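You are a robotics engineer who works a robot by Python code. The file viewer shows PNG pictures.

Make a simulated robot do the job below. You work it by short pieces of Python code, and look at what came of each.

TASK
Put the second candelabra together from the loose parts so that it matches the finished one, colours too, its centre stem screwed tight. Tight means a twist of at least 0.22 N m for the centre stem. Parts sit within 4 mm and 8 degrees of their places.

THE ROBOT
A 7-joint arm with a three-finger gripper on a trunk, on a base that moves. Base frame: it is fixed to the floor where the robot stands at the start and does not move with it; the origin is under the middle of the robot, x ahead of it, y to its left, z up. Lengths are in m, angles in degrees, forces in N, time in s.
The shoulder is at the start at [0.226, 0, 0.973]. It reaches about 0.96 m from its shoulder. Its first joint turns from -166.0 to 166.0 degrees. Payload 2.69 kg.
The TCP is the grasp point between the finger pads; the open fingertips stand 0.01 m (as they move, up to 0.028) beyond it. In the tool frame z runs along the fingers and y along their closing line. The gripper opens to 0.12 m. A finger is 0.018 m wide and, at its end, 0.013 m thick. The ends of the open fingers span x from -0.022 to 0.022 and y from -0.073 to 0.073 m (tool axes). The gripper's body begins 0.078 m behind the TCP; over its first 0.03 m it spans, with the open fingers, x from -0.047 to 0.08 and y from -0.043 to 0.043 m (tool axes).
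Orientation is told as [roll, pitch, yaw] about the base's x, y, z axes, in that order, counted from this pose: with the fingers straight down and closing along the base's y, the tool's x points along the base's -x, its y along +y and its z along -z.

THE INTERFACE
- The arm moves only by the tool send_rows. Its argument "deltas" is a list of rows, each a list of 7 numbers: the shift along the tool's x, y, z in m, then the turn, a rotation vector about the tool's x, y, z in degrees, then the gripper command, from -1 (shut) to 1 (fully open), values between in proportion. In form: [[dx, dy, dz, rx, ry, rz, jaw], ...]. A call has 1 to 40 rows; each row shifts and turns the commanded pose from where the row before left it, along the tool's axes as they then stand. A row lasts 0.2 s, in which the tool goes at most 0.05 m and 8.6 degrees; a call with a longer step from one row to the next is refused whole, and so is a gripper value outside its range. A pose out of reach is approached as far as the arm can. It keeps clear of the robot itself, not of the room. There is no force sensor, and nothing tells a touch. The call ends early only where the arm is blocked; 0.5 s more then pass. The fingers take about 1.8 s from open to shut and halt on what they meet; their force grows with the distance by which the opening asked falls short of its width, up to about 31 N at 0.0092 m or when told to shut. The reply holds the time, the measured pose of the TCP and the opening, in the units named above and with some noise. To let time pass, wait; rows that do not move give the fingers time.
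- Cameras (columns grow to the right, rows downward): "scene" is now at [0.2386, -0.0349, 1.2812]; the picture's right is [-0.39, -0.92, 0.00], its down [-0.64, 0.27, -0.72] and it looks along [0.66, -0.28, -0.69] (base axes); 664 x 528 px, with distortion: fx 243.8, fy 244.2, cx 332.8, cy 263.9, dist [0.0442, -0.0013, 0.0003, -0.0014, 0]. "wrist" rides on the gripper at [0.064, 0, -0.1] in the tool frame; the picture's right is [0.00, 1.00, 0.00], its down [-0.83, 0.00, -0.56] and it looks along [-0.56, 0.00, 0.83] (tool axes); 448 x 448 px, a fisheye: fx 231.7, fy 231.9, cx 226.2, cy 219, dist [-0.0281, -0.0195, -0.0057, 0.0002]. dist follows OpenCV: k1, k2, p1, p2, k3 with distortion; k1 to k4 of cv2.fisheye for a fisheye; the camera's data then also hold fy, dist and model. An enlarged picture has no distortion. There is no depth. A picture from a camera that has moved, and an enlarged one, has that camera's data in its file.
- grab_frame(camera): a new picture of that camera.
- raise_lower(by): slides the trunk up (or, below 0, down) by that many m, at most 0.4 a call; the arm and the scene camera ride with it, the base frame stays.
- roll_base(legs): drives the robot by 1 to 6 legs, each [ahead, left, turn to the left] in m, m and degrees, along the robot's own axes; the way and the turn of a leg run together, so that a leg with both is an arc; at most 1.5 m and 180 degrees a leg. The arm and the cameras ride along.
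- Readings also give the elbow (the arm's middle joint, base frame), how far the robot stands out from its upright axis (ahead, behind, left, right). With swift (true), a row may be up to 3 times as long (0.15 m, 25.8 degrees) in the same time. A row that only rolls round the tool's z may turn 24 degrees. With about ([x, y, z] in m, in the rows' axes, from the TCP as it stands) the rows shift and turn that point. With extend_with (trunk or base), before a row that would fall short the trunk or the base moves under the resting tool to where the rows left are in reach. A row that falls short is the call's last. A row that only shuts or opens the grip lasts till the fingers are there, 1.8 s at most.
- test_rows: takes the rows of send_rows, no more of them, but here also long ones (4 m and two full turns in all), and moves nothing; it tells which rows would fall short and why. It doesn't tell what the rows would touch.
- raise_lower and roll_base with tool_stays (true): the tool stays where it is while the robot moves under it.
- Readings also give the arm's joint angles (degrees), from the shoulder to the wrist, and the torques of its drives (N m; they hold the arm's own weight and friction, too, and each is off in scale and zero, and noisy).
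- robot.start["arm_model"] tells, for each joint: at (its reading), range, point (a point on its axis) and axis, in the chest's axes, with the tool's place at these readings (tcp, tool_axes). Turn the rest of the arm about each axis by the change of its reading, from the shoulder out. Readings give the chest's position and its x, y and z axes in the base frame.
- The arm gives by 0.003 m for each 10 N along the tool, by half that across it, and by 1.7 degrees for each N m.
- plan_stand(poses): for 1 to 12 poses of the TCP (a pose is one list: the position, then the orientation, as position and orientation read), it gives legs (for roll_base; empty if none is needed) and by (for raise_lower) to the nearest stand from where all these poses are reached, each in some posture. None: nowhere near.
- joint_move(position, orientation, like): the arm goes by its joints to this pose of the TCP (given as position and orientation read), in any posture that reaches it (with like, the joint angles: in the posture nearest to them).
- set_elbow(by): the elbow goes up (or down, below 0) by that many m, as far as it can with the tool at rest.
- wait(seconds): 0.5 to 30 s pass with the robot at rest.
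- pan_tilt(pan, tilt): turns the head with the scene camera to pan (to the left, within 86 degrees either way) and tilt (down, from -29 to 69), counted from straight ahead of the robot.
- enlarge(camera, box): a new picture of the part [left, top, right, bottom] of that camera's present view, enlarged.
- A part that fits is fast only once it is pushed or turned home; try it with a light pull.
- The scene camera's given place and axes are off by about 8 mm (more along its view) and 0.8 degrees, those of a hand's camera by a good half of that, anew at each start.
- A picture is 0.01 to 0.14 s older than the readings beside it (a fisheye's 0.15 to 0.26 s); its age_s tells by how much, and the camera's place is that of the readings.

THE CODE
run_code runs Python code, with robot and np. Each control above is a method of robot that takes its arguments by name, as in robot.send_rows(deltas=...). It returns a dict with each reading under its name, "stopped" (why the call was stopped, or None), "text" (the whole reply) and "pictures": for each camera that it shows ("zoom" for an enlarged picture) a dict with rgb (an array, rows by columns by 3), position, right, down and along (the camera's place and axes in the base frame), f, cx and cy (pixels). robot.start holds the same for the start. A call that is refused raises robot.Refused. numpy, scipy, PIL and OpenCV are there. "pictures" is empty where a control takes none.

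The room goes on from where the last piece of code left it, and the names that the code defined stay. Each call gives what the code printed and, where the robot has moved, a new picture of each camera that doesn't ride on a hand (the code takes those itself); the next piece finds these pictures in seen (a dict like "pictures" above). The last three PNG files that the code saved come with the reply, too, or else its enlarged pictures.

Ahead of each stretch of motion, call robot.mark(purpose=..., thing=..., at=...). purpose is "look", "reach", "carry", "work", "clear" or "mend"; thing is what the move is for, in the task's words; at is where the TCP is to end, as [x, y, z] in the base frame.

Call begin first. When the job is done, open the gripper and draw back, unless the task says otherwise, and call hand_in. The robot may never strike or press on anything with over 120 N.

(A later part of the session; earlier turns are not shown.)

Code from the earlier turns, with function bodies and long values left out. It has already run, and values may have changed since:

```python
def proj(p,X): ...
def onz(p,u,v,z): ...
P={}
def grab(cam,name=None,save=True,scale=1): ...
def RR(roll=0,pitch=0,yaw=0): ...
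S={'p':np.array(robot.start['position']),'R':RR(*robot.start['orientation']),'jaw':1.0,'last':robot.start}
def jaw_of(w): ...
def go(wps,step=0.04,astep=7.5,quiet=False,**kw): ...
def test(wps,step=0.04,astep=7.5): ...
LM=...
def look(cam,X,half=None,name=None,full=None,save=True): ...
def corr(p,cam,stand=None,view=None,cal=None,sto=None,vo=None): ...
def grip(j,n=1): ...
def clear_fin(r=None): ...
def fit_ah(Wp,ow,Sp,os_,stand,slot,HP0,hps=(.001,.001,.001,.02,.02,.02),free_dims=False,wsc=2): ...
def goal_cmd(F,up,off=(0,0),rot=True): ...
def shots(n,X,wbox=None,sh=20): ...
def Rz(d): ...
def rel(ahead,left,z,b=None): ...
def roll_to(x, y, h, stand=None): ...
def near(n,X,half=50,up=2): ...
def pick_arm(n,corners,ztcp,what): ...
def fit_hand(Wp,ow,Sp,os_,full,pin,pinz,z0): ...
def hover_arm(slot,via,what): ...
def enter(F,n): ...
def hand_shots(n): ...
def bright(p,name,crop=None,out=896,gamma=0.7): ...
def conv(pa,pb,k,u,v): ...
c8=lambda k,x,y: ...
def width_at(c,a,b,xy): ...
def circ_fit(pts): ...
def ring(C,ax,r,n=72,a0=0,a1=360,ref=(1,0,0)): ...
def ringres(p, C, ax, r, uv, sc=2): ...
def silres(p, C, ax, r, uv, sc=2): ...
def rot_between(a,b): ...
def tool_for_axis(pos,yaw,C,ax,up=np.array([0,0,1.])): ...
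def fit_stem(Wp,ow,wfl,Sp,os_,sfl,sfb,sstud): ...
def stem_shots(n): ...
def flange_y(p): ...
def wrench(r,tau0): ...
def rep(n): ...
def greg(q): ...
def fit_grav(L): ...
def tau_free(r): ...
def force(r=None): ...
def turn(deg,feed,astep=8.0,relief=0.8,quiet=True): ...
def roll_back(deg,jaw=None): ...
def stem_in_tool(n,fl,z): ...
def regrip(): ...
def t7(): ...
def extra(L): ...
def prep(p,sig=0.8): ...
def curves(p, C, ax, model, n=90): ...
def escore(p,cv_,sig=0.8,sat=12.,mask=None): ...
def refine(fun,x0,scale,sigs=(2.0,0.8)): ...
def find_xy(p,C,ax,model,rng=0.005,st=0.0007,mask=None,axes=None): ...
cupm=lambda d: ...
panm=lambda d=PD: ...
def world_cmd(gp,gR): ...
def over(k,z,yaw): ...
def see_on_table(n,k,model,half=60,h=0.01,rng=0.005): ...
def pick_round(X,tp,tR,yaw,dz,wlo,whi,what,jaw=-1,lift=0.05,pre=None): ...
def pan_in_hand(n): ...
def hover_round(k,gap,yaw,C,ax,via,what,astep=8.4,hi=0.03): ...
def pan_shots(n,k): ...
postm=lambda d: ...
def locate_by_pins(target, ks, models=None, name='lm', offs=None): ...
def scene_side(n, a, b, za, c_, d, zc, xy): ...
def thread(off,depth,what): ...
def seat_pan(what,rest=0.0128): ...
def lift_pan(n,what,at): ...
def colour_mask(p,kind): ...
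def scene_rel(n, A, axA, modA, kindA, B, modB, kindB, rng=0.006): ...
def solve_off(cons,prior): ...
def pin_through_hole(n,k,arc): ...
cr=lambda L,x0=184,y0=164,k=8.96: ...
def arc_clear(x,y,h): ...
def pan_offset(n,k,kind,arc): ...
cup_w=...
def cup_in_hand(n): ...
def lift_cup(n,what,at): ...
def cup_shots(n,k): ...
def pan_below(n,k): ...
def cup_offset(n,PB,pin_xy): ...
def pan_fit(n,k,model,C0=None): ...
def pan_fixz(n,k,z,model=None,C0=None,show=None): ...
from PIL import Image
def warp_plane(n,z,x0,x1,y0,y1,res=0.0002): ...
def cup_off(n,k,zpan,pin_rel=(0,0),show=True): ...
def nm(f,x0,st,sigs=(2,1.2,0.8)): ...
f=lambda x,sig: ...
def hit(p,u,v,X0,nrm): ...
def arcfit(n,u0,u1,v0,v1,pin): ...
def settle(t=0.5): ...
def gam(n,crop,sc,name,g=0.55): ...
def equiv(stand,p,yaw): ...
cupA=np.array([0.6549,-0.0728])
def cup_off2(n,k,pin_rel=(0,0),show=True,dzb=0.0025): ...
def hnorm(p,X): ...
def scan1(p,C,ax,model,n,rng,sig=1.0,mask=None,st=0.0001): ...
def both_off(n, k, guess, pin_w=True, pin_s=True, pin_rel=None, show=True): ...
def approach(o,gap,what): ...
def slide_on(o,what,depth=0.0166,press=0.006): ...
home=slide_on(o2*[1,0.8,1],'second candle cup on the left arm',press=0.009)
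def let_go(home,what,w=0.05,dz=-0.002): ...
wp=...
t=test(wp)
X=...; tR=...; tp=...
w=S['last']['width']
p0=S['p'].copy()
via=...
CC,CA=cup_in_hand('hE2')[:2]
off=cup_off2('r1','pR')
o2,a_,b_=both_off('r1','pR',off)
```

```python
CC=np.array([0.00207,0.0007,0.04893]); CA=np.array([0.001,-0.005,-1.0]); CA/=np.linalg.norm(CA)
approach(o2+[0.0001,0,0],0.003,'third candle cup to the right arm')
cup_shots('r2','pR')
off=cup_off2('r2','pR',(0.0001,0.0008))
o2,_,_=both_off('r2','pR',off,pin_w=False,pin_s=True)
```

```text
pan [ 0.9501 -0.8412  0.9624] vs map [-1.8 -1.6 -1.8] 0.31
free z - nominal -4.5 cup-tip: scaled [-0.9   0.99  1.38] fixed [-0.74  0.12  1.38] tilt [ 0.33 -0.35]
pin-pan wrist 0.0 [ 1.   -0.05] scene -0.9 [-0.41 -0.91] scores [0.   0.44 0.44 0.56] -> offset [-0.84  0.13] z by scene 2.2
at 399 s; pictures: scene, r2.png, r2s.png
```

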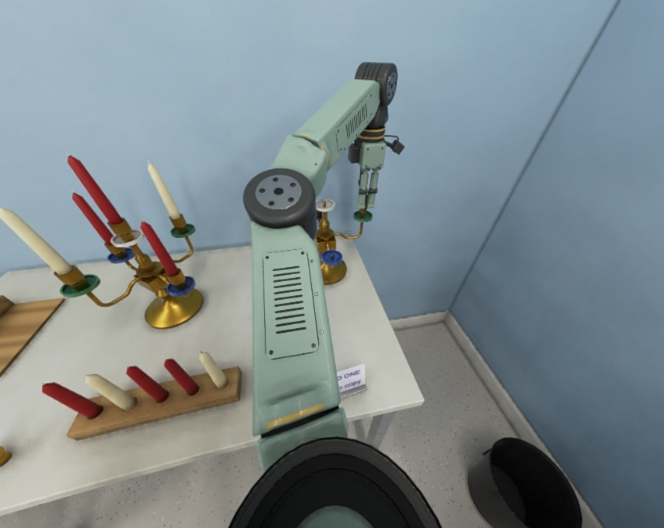

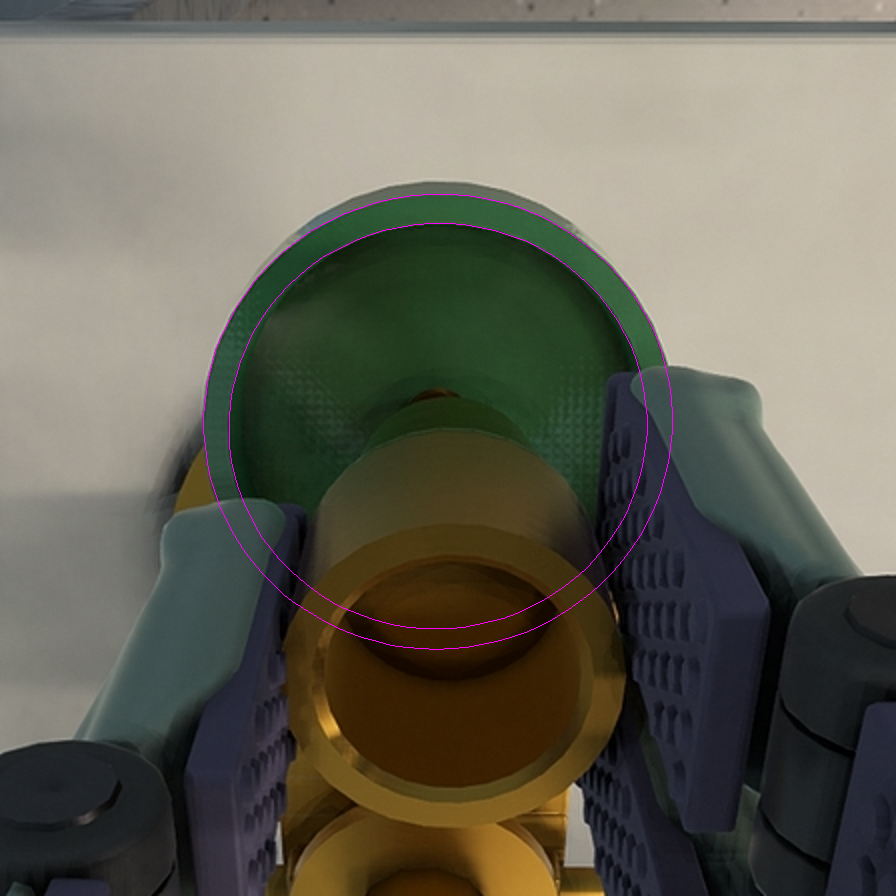

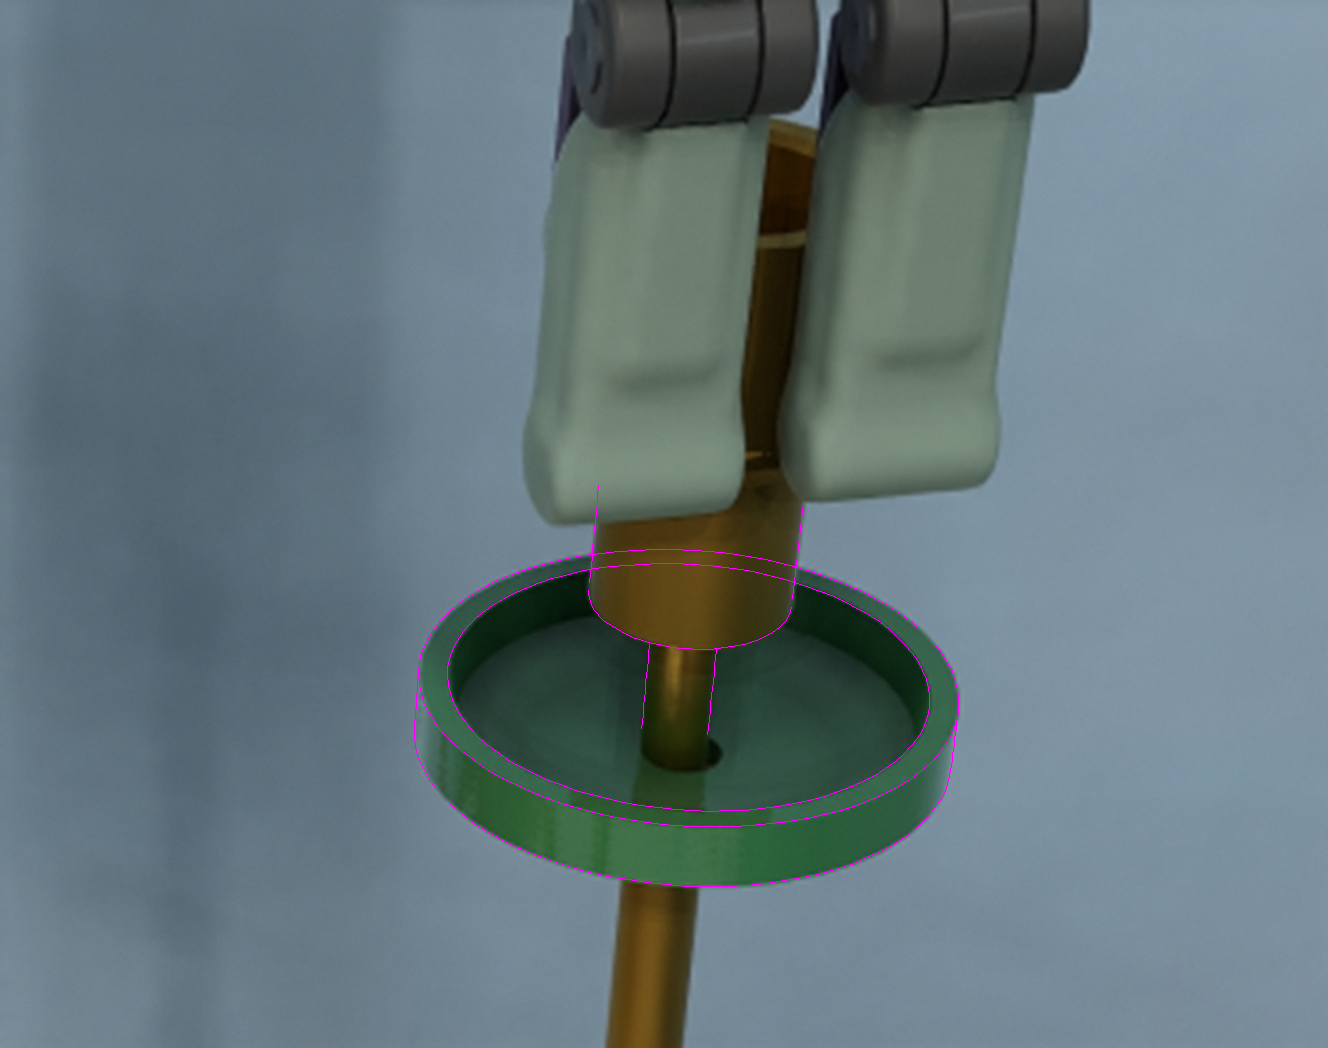

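```python
o2[2]=0.0019
home=slide_on(o2,'third candle cup on the right arm',press=0.005)
if home is not None:
    look('scene',LM['pR'],22,'r3s')
    let_go(home,'third candle cup on the right arm')
    p0=S['p'].copy()
    wp=[(p0+[0,0,0.03],None,None,0.02),(p0+[-0.01,0,0.055],RR(0,0,85),None),(np.array([0.82,-0.80,1.06]),None,None),(np.array([0.68,-0.58,0.99]),None,None),(np.r_[LM['cupD'][:2]+[0.004,-0.004],0.92],None,None),(np.r_[LM['cupD'][:2],0.885],RR(0,0,85),None)]
    t=test(wp)
    if 'every row' in (t['text'] if isinstance(t,dict) else t):
        robot.mark(purpose='reach',thing='fourth candle cup',at=list(map(float,np.r_[LM['cupD'][:2],0.828])))
        go(wp); settle(); print(clear_fin())
        C,X,tp,tR=see_on_table('cD','cupD',cup_w,half=50,h=0.025)
        grab('wrist','cDw',2)
```

```text
9 mm in: force [-0.7  0.8 -0.3] [0.9497, -0.8375, 1.0261]
pressed: force [-0.8  0.6 -6.7] [0.9498, -0.8386, 1.0193]
before release [-0.4  0.4 -2.1]
t 402.7 pos [0.9492, -0.8382, 1.0186] ori [0.1, -0.1, 84.5] w 0.0501 stopped None
   q [-31.8, 109.4, 84.7, 51.9, 77.5, 106.0, 44.6] tau [-0.16, 21.28, -7.31, -0.27, 0.22, 0.1, 0.16] base [0.1651, -0.4676, -28.4] chest z 1.0256
18 every row is in reach
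t 406.7 pos [0.6309, -0.522, 0.8861] ori [0.1, -0.1, 85.0] w 0.0501 stopped None
   q [-114.0, 97.2, 71.7, 144.3, 70.7, 94.6, 34.6] tau [0.25, 10.31, -6.59, -1.72, 0.28, -0.04, 0.11] base [0.1652, -0.4676, -28.4] chest z 1.0247
   err mm [-1.6  1.   1.1] deg [0.1083 0.0909 0.0001]
([np.float64(0.44), np.float64(0.279), np.float64(0.277)], array([ 0.426, -0.227,  1.081]))
found [ 0.6309 -0.5225  0.78  ] 0.56 free z [ 0.6309 -0.5229  0.7815] 0.6 in tool [  0.8   0.1 105.6]
at 407 s; pictures: scene, r3s.png, cD.png, cDw.png
```

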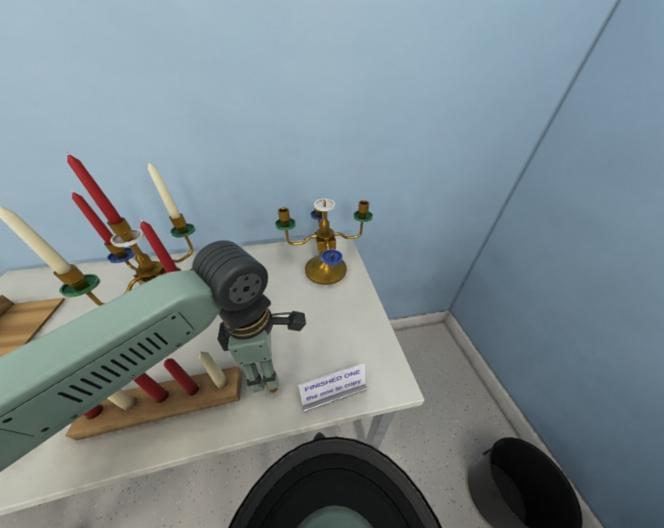

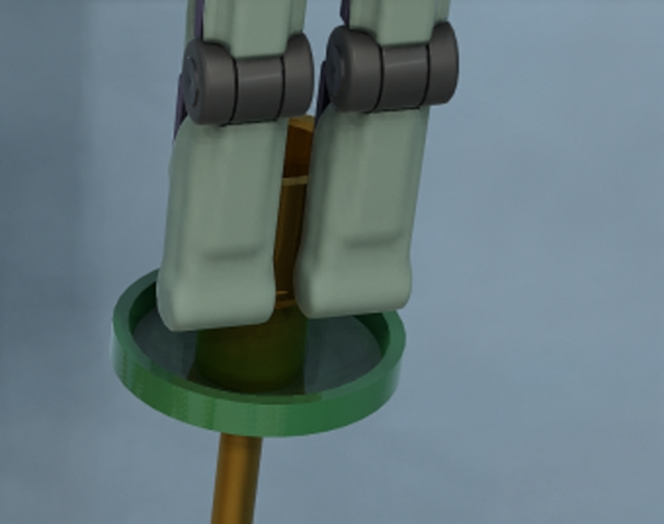

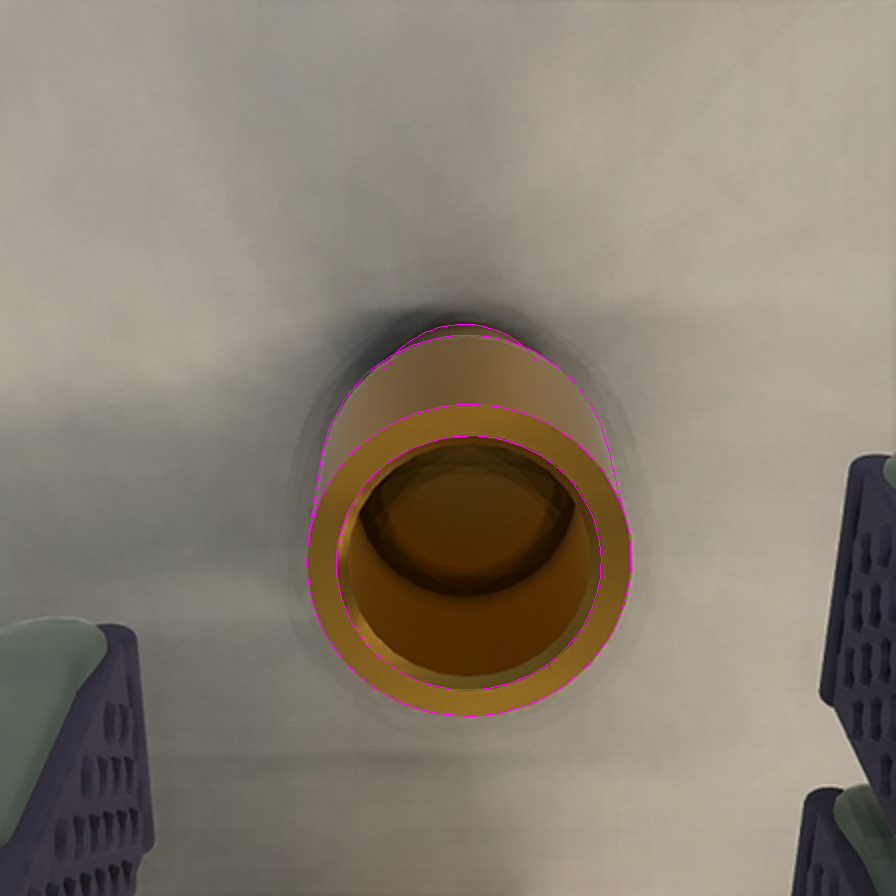

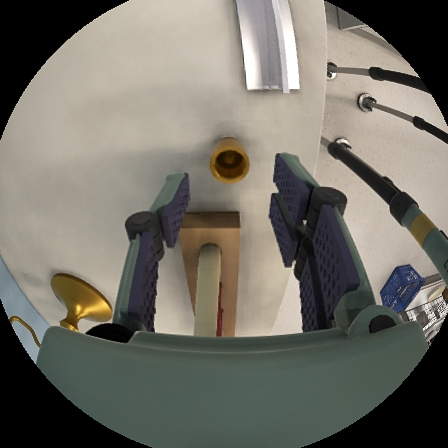

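```python
p=corr(P['rack1'],'scene',8)
print([np.round(onz(p,u,v,0.80),3) for u,v in ((132,213),(224,257),(323,302),(428,351),(540,402))])
look('scene',LM['pC']+[0,0,-0.07],75,'new2')
pick_round(X,tp,tR,85,0.048,0.025,0.032,'fourth candle cup')
w=S['last']['width']; assert 0.025<w<0.032
CC,CA=cup_in_hand('hD')[:2]
p0=S['p'].copy()
via=[(p0+[0,0,0.015],None,None,0.008),(p0+[0.005,-0.005,0.07],None,None,0.025),(np.array([0.70,-0.60,0.98]),None,None),(np.array([0.79,-0.68,1.015]),None,None)]
hover_round('pN',0.014,85,CC,CA,via,'fourth candle cup to the near arm',hi=0.015)
settle()
cup_shots('n1','pN')
off=cup_off2('n1','pN')
o2,a_,b_=both_off('n1','pN',off)
```

```text
[array([ 0.676, -0.203,  0.8  ]), array([ 0.672, -0.259,  0.8  ]), array([ 0.668, -0.315,  0.8  ]), array([ 0.664, -0.371,  0.8  ]), array([ 0.66 , -0.427,  0.8  ])]
t 409.6 pos [0.6312, -0.5231, 0.8294] ori [-0.1, 0.1, 84.6] w 0.0282 stopped None
   q [-114.1, 93.9, 82.2, 146.7, 81.4, 90.9, 34.1] tau [-0.33, 10.15, -6.96, 0.13, 0.23, 0.06, 0.14] base [0.1651, -0.4676, -28.4] chest z 1.0247
force before/after closing [ 0.3 -0.  -2.6] [-0.   0.  -0.8]
cup in hand [ 0.6622  0.7005 47.81  ] [-0.202   0.0808] 0.69
17 every row is in reach
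t 413.6 pos [0.8506, -0.7191, 0.9999] ori [-0.1, 0.0, 84.6] w 0.0282 stopped None
   q [-63.1, 112.8, 79.8, 93.2, 66.4, 98.0, 33.2] tau [-0.73, 14.86, -9.69, -1.71, 0.26, -0.02, 0.19] base [0.1651, -0.4676, -28.4] chest z 1.0246
   err mm [-1.3384 -0.2518  1.3838] deg [-0.0439 -0.0228 -0.1619]
([np.float64(0.225), np.float64(0.22), np.float64(0.352)], array([ 0.656, -0.419,  1.17 ]))
pan [ 0.8519 -0.7179  0.916 ] vs map [1.  2.4 0.9] 0.38
free z - nominal -1.8 cup-tip: scaled [-1.02  0.88 13.41] fixed [-0.93  0.5  13.41] tilt [-0.16  0.11]
pin-pan wrist -0.4 [ 1.   -0.06] scene 0.6 [-0.28 -0.96] scores [0.21 0.49 0.51 0.53] -> offset [-0.53  1.43] z by scene 11.7
at 414 s; pictures: scene, hD.png, n1.png, n1s.png
```

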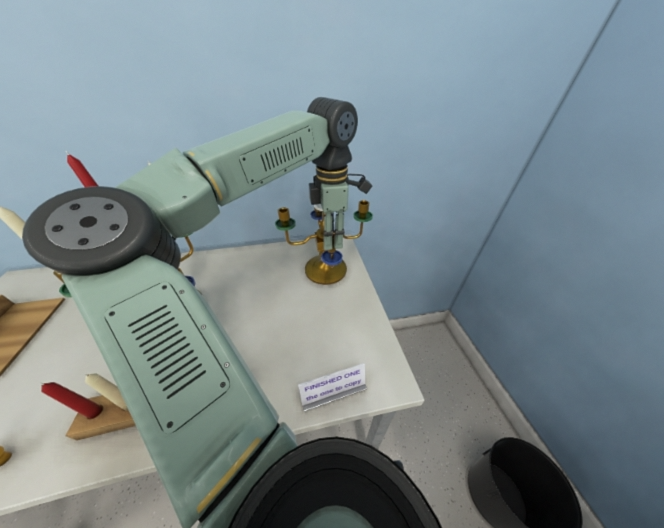

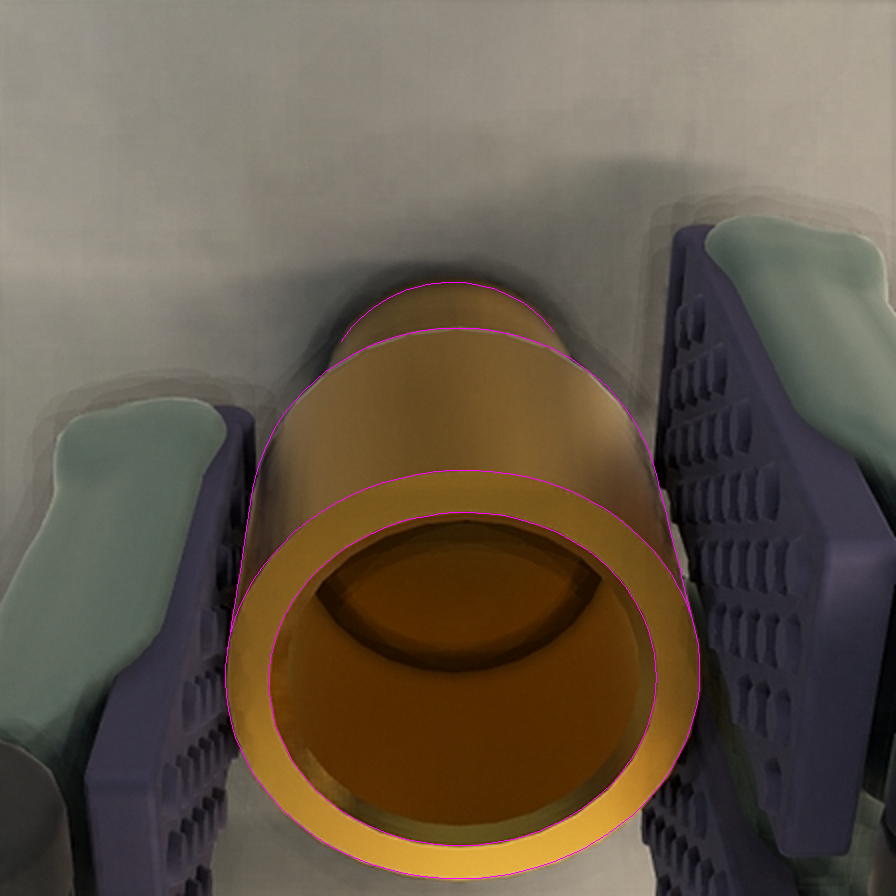

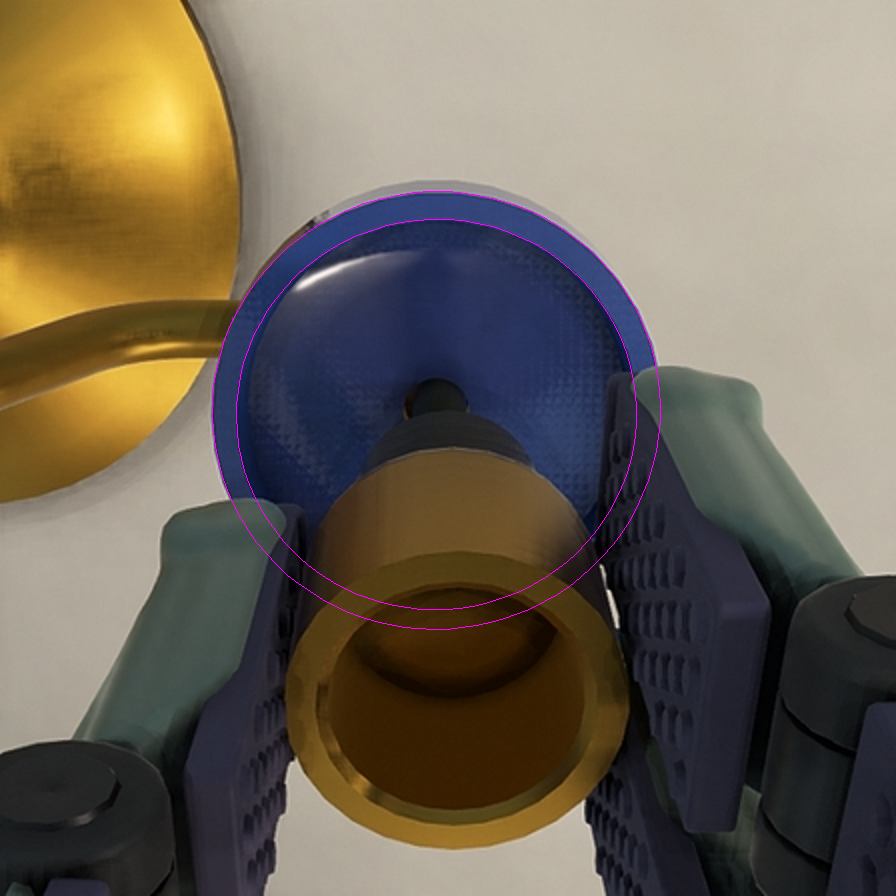

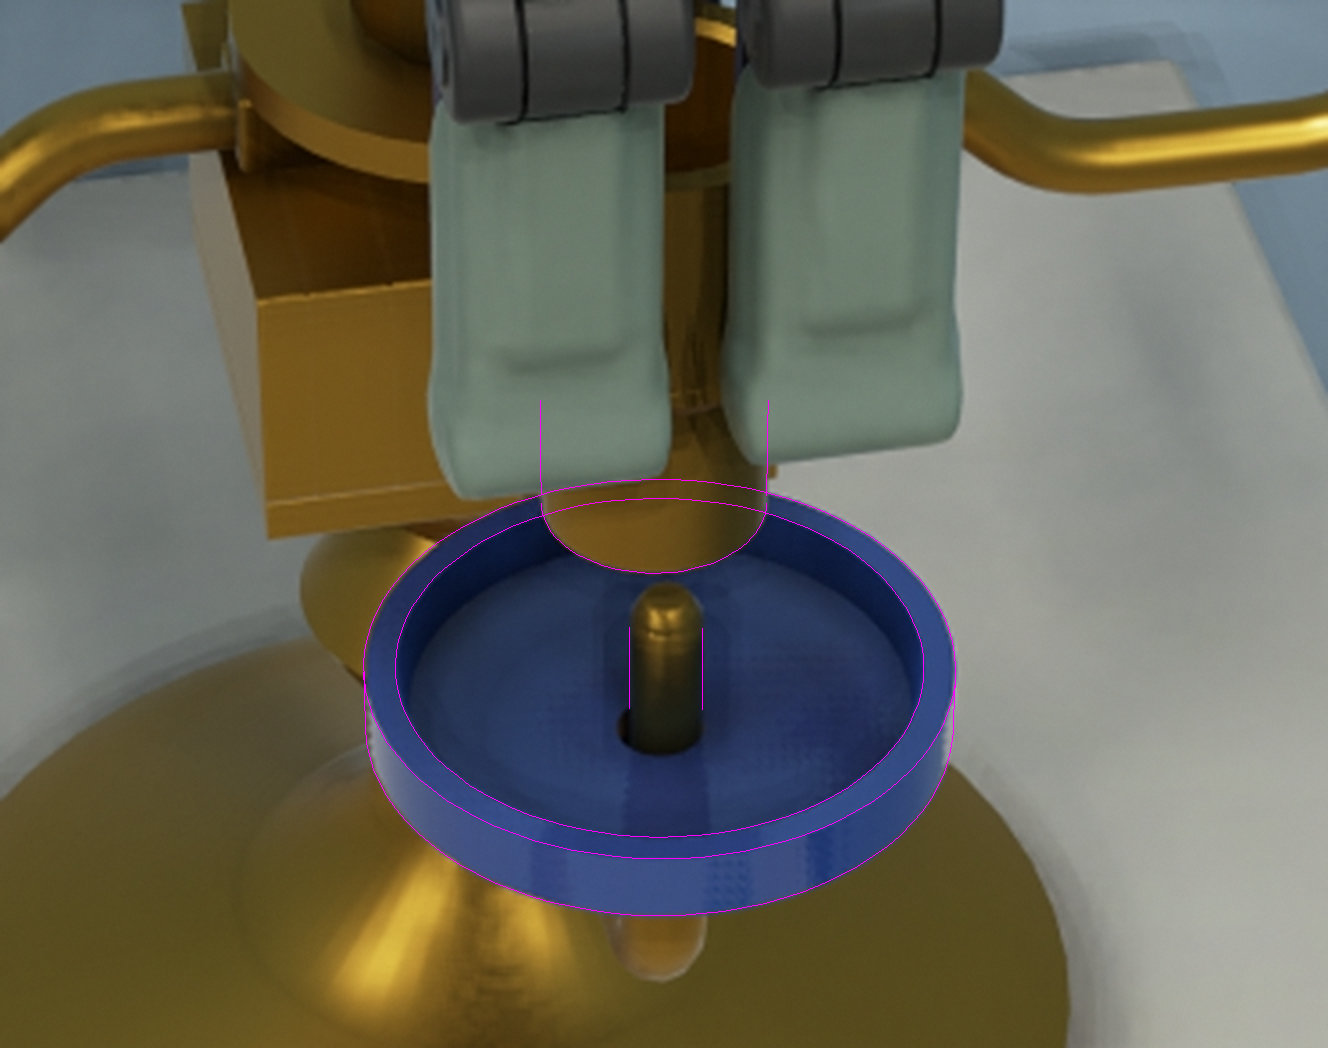

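```python
o2[2]=0.012
approach(o2,0.003,'fourth candle cup to the near arm')
cup_shots('n2','pN')
off=cup_off2('n2','pN',(-0.0003,-0.0005))
o2,_,_=both_off('n2','pN',off-[0,0,0.0015],pin_w=False,pin_s=True)
```

```text
pan [ 0.8528 -0.7195  0.9144] vs map [ 1.9  0.8 -0.7] 0.33
free z - nominal -3.4 cup-tip: scaled [-0.21  0.67  3.45] fixed [-0.02  0.06  3.45] tilt [-0.06  0.24]
pin-pan wrist 0.0 [ 1.   -0.04] scene 0.7 [-0.28 -0.96] scores [0.   0.43 0.41 0.39] -> offset [-0.12  0.19] z by scene 2.8
at 415 s; pictures: scene, n2.png, n2s.png
```

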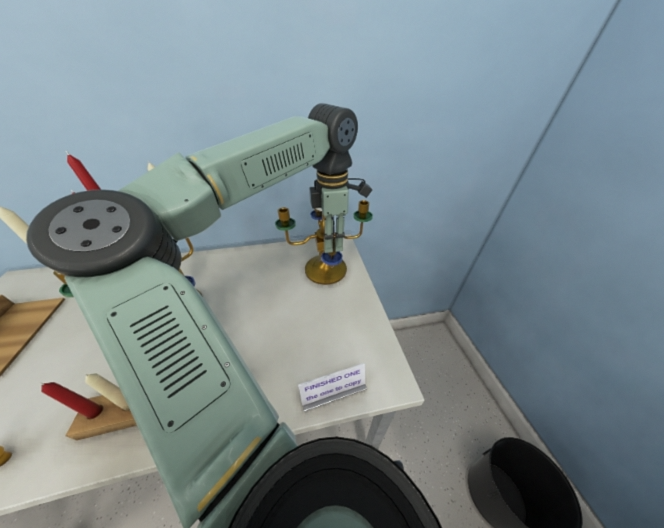

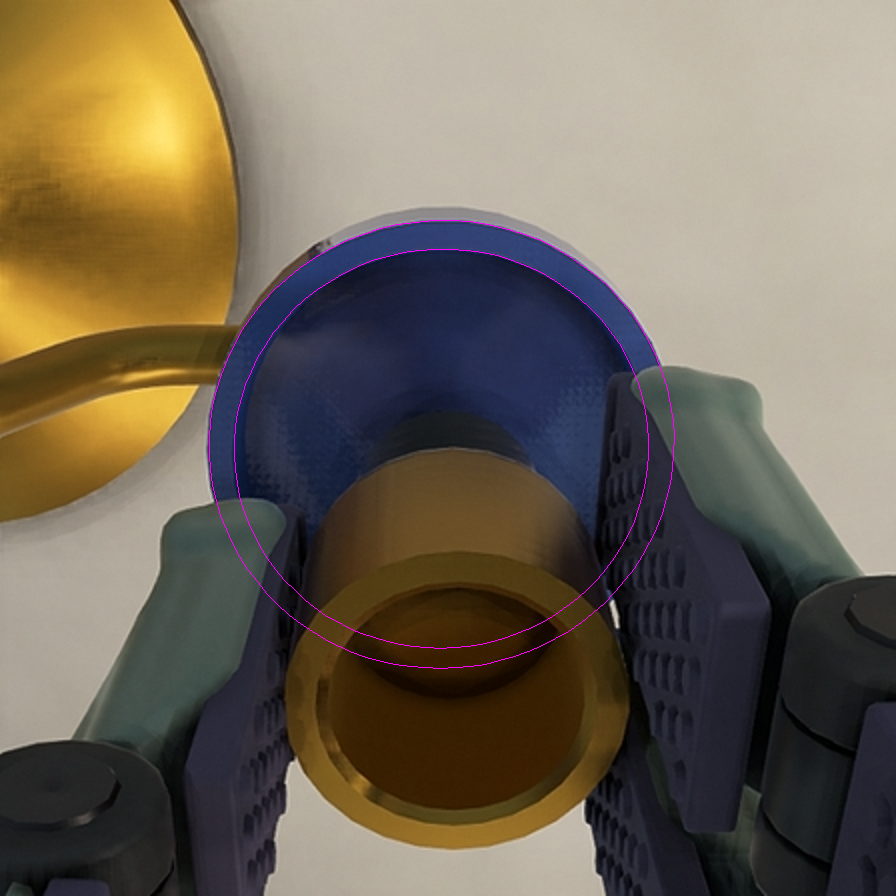

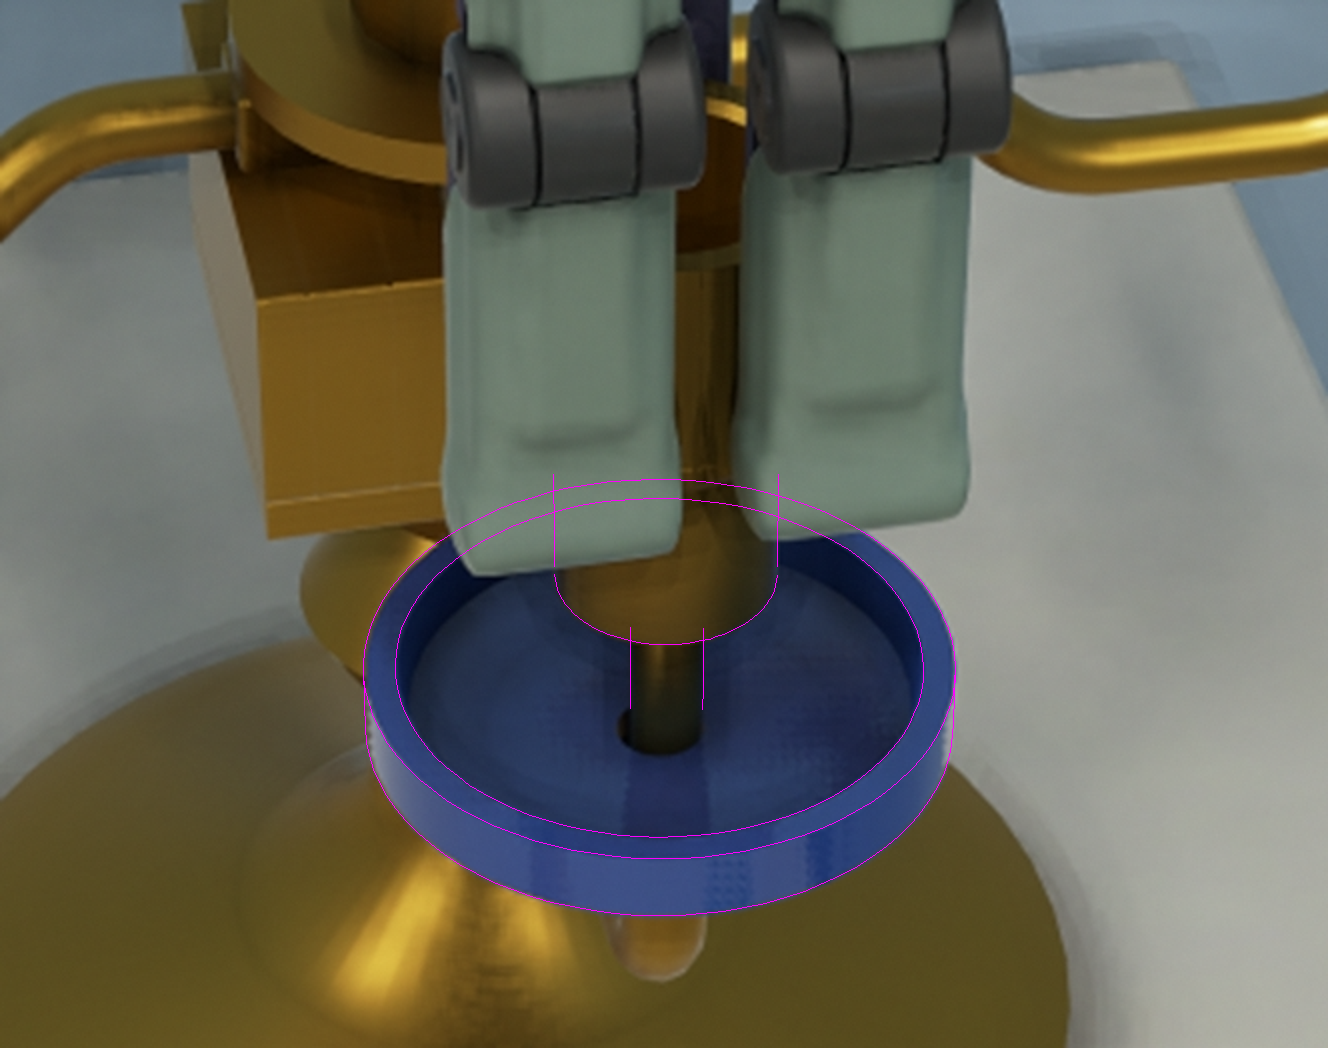

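```python
o2[2]=0.003
home=slide_on(o2,'fourth candle cup on the near arm',press=0.004)
if home is not None:
    look('scene',LM['pN'],22,'n3s')
    let_go(home,'fourth candle cup on the near arm')
KK={1:np.array([0.676,-0.203]),2:np.array([0.672,-0.259]),3:np.array([0.668,-0.315]),4:np.array([0.664,-0.371]),5:np.array([0.660,-0.427])}
import io,contextlib
def qtest(wps):
    with contextlib.redirect_stdout(io.StringIO()):
        t=test(wps,step=0.08,astep=20)
    return t['text'] if isinstance(t,dict) else t
def E(st,p,yaw):
    q,yw=equiv(st,p,yaw); return (q,RR(0,0,yw),None)
pre=[(S['p']+[0,0,0.05],None,None),(rel(0.52,0.0,1.05),None,None)]
for st in ((0.22,-0.585,-5),(0.21,-0.585,0),(0.20,-0.58,5),(0.20,-0.59,10)):
    print(st,'shoulder',np.round(np.array(st[:2])+0.226*np.array([np.cos(np.radians(st[2])),np.sin(np.radians(st[2]))]),3))
    for k in (5,4,3,2,1):
        t=qtest(pre+[E(st,[0.73,-0.5,1.05],85),E(st,np.r_[KK[k],1.03],85),E(st,np.r_[KK[k],0.88],85)]); print('  K',k,t[:150])
    t=qtest(pre+[E(st,[0.73,-0.5,1.05],85),E(st,[0.69,-0.2,1.03],100),E(st,np.r_[cupA,0.98],110),E(st,np.r_[cupA,0.828],110)]); print('  A',t[:150])
    for k,z in (('pF',1.07),('pR',1.12),('pC',1.16),('pL',1.12)):
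        t=qtest(pre+[E(st,np.r_[LM[k][:2],z],85)]); print('  ',k,t[:150])
```

```text
9 mm in: force [ 1.9 -0.5 -0.3] [0.8516, -0.7189, 0.9793]
pressed: force [ 1.4 -0.3 -5.4] [0.8533, -0.7191, 0.9702]
before release [ 3.1 -0.9 -3.8]
t 418.4 pos [0.8528, -0.7192, 0.9697] ori [-0.1, -0.1, 84.7] w 0.0496 stopped None
   q [-63.4, 111.4, 82.5, 95.3, 67.8, 95.0, 32.7] tau [-0.24, 15.08, -9.77, -1.6, 0.23, 0.03, 0.15] base [0.1651, -0.4676, -28.4] chest z 1.0242
(0.22, -0.585, -5) shoulder [ 0.445 -0.605]
  K 5 every row is in reach
  K 4 every row is in reach
  K 3 every row is in reach
  K 2 every row is in reach
  K 1 every row is in reach
  A every row is in reach
   pF every row is in reach
   pR every row is in reach
   pC every row is in reach
   pL every row is in reach
(0.21, -0.585, 0) shoulder [ 0.436 -0.585]
  K 5 every row is in reach
  K 4 every row is in reach
  K 3 every row is in reach
  K 2 every row is in reach
  K 1 every row is in reach
  A every row is in reach
   pF every row is in reach
   pR every row is in reach
   pC every row is in reach
   pL every row is in reach
(0.2, -0.58, 5) shoulder [ 0.425 -0.56 ]
  K 5 every row is in reach
  K 4 every row is in reach
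  K 3 every row is in reach
  K 2 every row is in reach
  K 1 every row is in reach
  A every row is in reach
   pF every row is in reach
   pR every row is in reach
   pC every row is in reach
   pL every row is in reach
(0.2, -0.59, 10) shoulder [ 0.423 -0.551]
  K 5 every row is in reach
  K 4 every row is in reach
  K 3 every row is in reach
  K 2 every row is in reach
  K 1 every row is in reach
  A every row is in reach
   pF every row is in reach
   pR every row is in reach
   pC every row is in reach
   pL every row is in reach
at 418 s; pictures: scene, n3s.png
```

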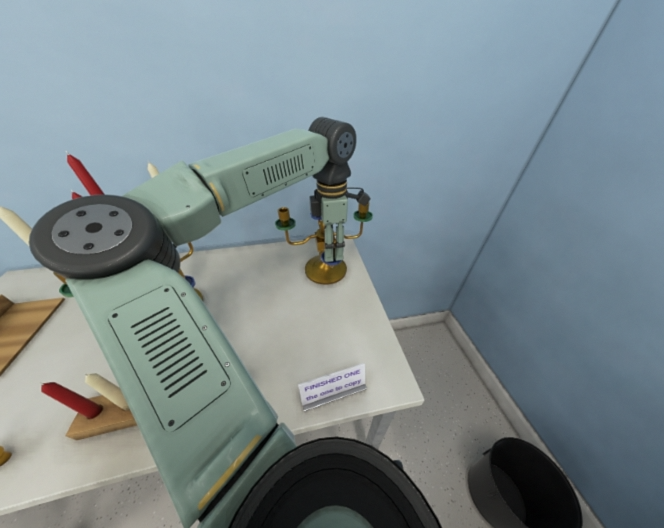

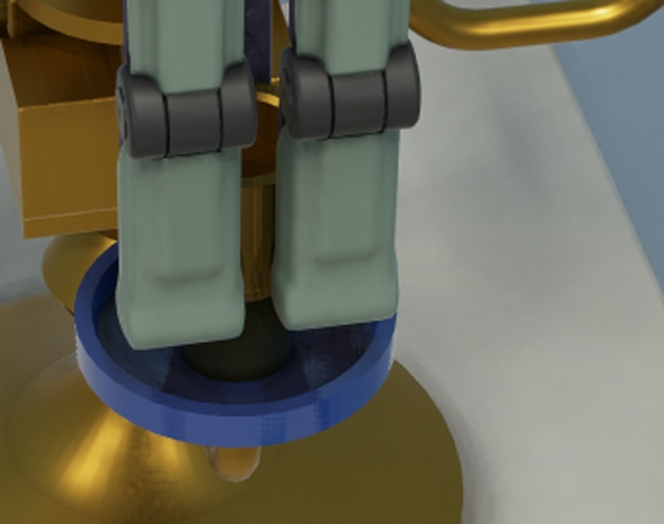

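```python
for st in ((0.215,-0.565,-3),(0.21,-0.56,-5),(0.21,-0.555,-8),(0.205,-0.55,-6)):
    sh=np.array(st[:2])+0.226*np.array([np.cos(np.radians(st[2])),np.sin(np.radians(st[2]))])
    print(st,'shoulder',np.round(sh,3),'cab',round(np.hypot(st[0]-0.085,st[1]+0.9),3),'fin',round(np.hypot(sh[0]-0.86,sh[1]+0.366),3))
    out=[]
    for k in (5,4,3,2,1):
        t=qtest(pre+[E(st,[0.73,-0.5,1.05],85),E(st,np.r_[KK[k],0.98],85),E(st,np.r_[KK[k],0.87],85),E(st,np.r_[KK[k],1.05],85)]); out.append(('K',k,t[:110]))
    t=qtest(pre+[E(st,[0.73,-0.5,1.05],85),E(st,[0.69,-0.2,1.03],100),E(st,np.r_[cupA,0.98],110),E(st,np.r_[cupA,0.828],110)]); out.append(('A',t[:110]))
    for k,z in (('pF',1.08),('pR',1.125),('pC',1.165),('pL',1.125)):
        t=qtest(pre+[E(st,np.r_[LM[k][:2],z],85)]); out.append((k,t[:110]))
    print([o for o in out if 'every row' not in o[-1]])
print([k for k in P if 'cab' in k or 'room' in k or 'right' in k], len(P))
print(list(P.keys())[:30])
```

```text
(0.215, -0.565, -3) shoulder [ 0.441 -0.577] cab 0.359 fin 0.469
[]
(0.21, -0.56, -5) shoulder [ 0.435 -0.58 ] cab 0.362 fin 0.476
[('pC', 'would fall short: row 8 (row 8: joint 2, 6 at its end (1 is at the shoulder); short by 0.007 m and 1.0 degrees')]
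(0.21, -0.555, -8) shoulder [ 0.434 -0.586] cab 0.367 fin 0.48
[('pC', 'would fall short: row 8 (row 8: joint 2, 6 at its end (1 is at the shoulder); short by 0.007 m and 1.0 degrees')]
(0.205, -0.55, -6) shoulder [ 0.43  -0.574] cab 0.37 fin 0.478
[('pC', 'would fall short: row 8 (row 8: joint 2, 6 at its end (1 is at the shoulder); short by 0.008 m and 1.0 degrees')]
[] 202
['a', 'b', 'c', 'w1', 's1', 'f1', 'f2', 'h1', 'r1', 'r2', 'r3', 'r4', 'w1a', 'w1b', 'r5', 'h2', 'f3', 'g1', 'w2', 'w5a', 'w5b', 's5c', 'w6', 'w6a', 'w7', 's7c', 'w7a', 's7a', 'w7b', 'w8']
at 418 s; pictures: scene
```

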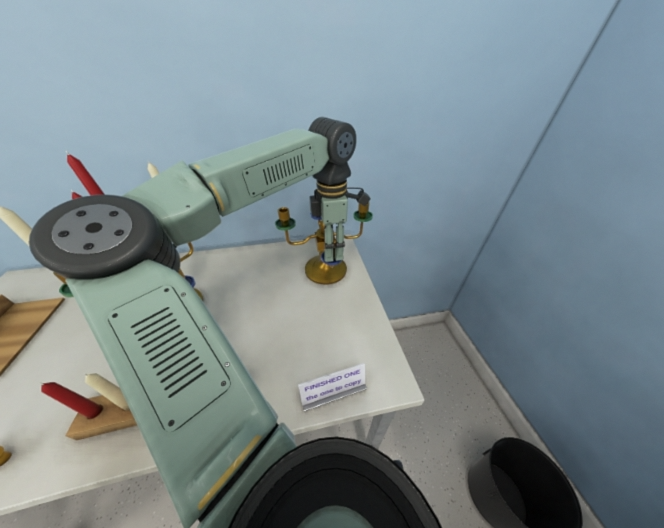

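```python
p0=S['p'].copy(); T=rel(0.50,0.03,1.04)
robot.mark(purpose='clear',thing='fourth candle cup on the near arm',at=list(map(float,T)))
go([(p0+[0,0,0.03],None,None,0.02),(p0+[-0.015,0,0.06],RR(0,0,85),None),(T,RR(0,0,85),None)])
print(arc_clear(0.22,-0.57,-5))
q=robot.start['pictures']['scene']; Image.fromarray(q['rgb']).resize((1328,1056),Image.LANCZOS).save('start.png')
print(q.keys())
```

```text
t 420.7 pos [0.6187, -0.6776, 1.0407] ori [-0.3, 0.1, 85.1] w 0.0496 stopped None
   q [-81.8, 111.0, 51.1, 129.9, 48.4, 102.6, 6.0] tau [0.12, 8.75, -6.1, -4.1, 0.16, 0.12, 0.19] base [0.1651, -0.4676, -28.4] chest z 1.0246
   err mm [-0.493   1.4226  0.7   ] deg [-0.1255 -0.2903  0.1003]
[0.279 0.236 0.26  0.259]
dict_keys(['position', 'right', 'down', 'along', 'f', 'cx', 'cy', 'fy', 'dist', 'model', 'age_s', 'rgb'])
at 421 s; pictures: scene, start.png
```

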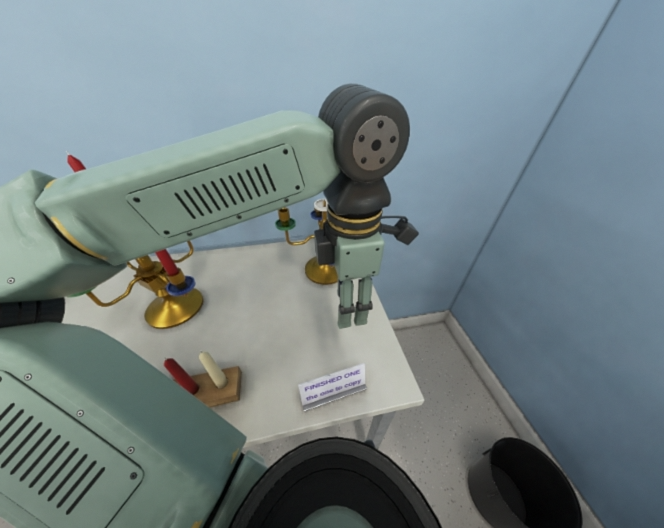

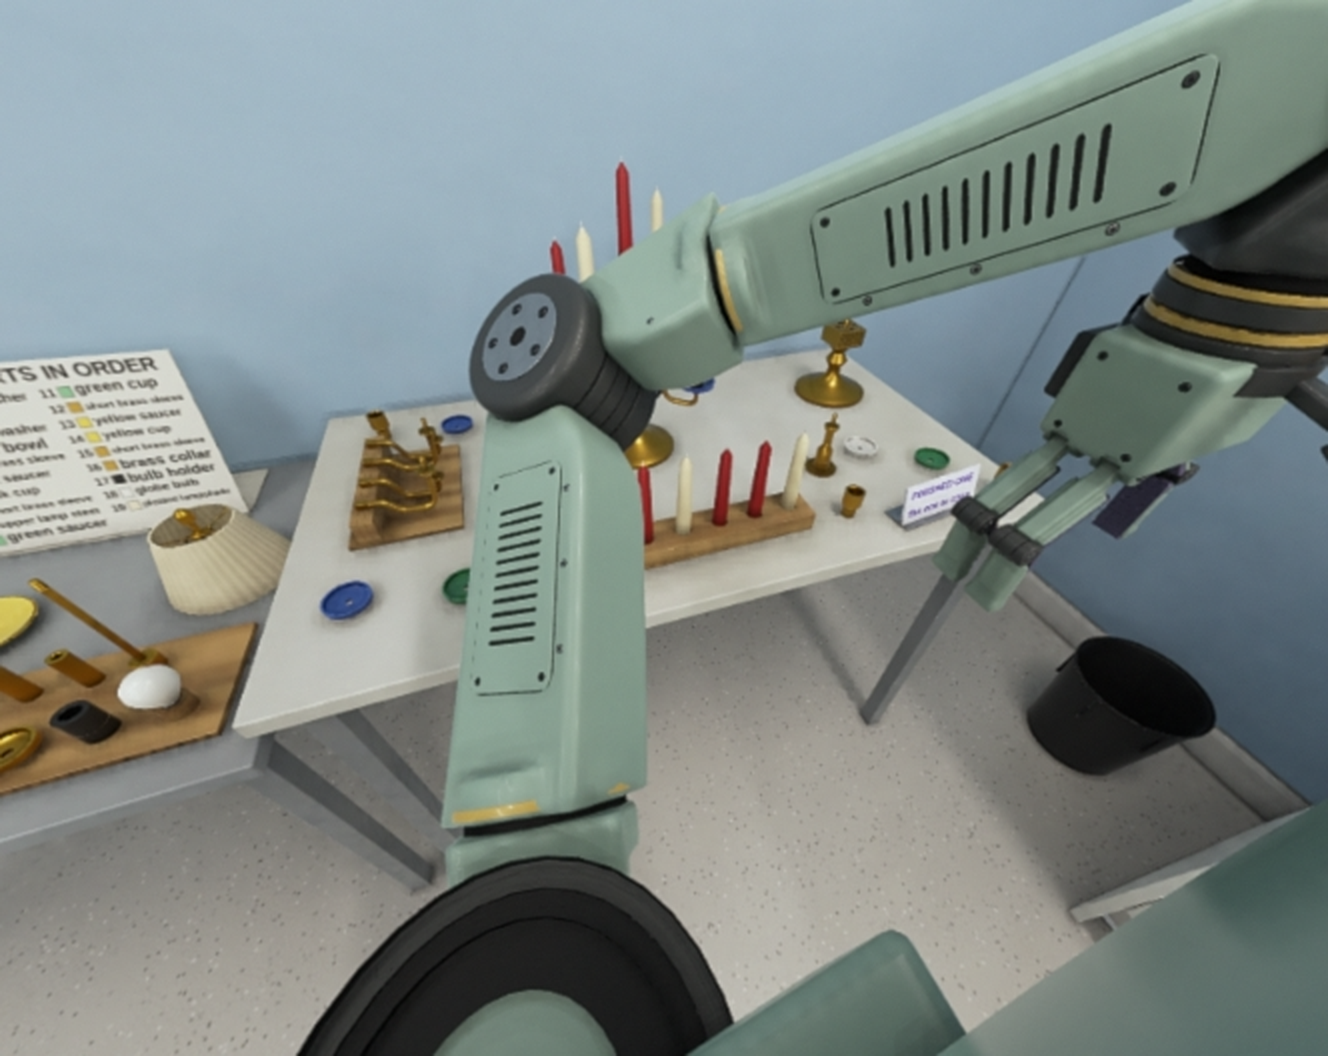

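```python
q=corr(robot.start['pictures']['scene'],'scene',8)
for z in (0,0.05,0.1,0.2,0.3): print(z,np.round(onz(q,536,456,z),3))
Xc=np.array([0.085,-0.90,0.05]); hits=[]
for k,v in P.items():
    try:
        d=Xc-np.array(v['position'])
        if d@np.array(v['along'])<=0.05: continue
        u=np.ravel(proj(v,Xc)); H,W=v['rgb'].shape[:2]
        if 0<u[0]<W and 0<u[1]<H: hits.append((k,np.round(u),np.round(v['position'],2),v['rgb'].shape))
    except Exception as e: pass
for h in hits: print(h)
```

```text
0 [ 0.098 -0.903  0.   ]
0.05 [ 0.103 -0.87   0.05 ]
0.1 [ 0.108 -0.836  0.1  ]
0.2 [ 0.118 -0.769  0.2  ]
0.3 [ 0.128 -0.702  0.3  ]
('s1', array([553., 458.]), array([ 0.24, -0.04,  1.28]), (528, 664, 3))
('w6', array([122., 288.]), array([0.87, 0.16, 0.93]), (448, 448, 3))
('w7', array([126., 280.]), array([0.87, 0.16, 1.  ]), (448, 448, 3))
('w8', array([156., 195.]), array([ 0.73, -0.67,  1.14]), (448, 448, 3))
('w9', array([ 70., 145.]), array([ 0.96, -0.71,  1.08]), (448, 448, 3))
('w10', array([118., 280.]), array([0.92, 0.16, 1.  ]), (448, 448, 3))
('a3f', array([111., 277.]), array([0.97, 0.15, 1.01]), (448, 448, 3))
('a4f', array([106., 278.]), array([1.03, 0.15, 0.99]), (448, 448, 3))
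('p1f', array([383.,  79.]), array([ 0.96, -0.79,  1.16]), (448, 448, 3))
('p3f', array([386.,  98.]), array([ 0.95, -0.9 ,  1.12]), (448, 448, 3))
('p5f', array([404.,  87.]), array([ 1.07, -0.8 ,  1.07]), (448, 448, 3))
('cDw', array([345.,  28.]), array([ 0.63, -0.59,  0.99]), (448, 448, 3))
at 421 s; pictures: none, as the robot has not moved
```

```python
def circ(x,y,r,z): 
    a=np.linspace(0,2*np.pi,100); return np.stack([x+r*np.cos(a),y+r*np.sin(a),np.full(100,z)],1)
from PIL import ImageDraw
for n in ('cDw','w8'):
    p=corr(P[n],'wrist',None); sc=3
    im=Image.fromarray(P[n]['rgb']).resize((448*sc,448*sc),Image.LANCZOS); d=ImageDraw.Draw(im)
    for X_,col in ((np.array([[0.098,-0.903,0.0]]),'red'),(np.array([[0.103,-0.87,0.05]]),'yellow'),(np.array([[0.108,-0.836,0.1]]),'cyan'),(circ(0.22,-0.57,0.306,0.0),'magenta')):
        for x in X_:
            u=(np.ravel(proj(p,x))+0.5)*sc; r_=4 if len(X_)==1 else 1.5; d.ellipse([u[0]-r_,u[1]-r_,u[0]+r_,u[1]+r_],fill=col)
    im.save(n+'_m.png')
```

```text
at 421 s; pictures: cDw_m.png, w8_m.png
```

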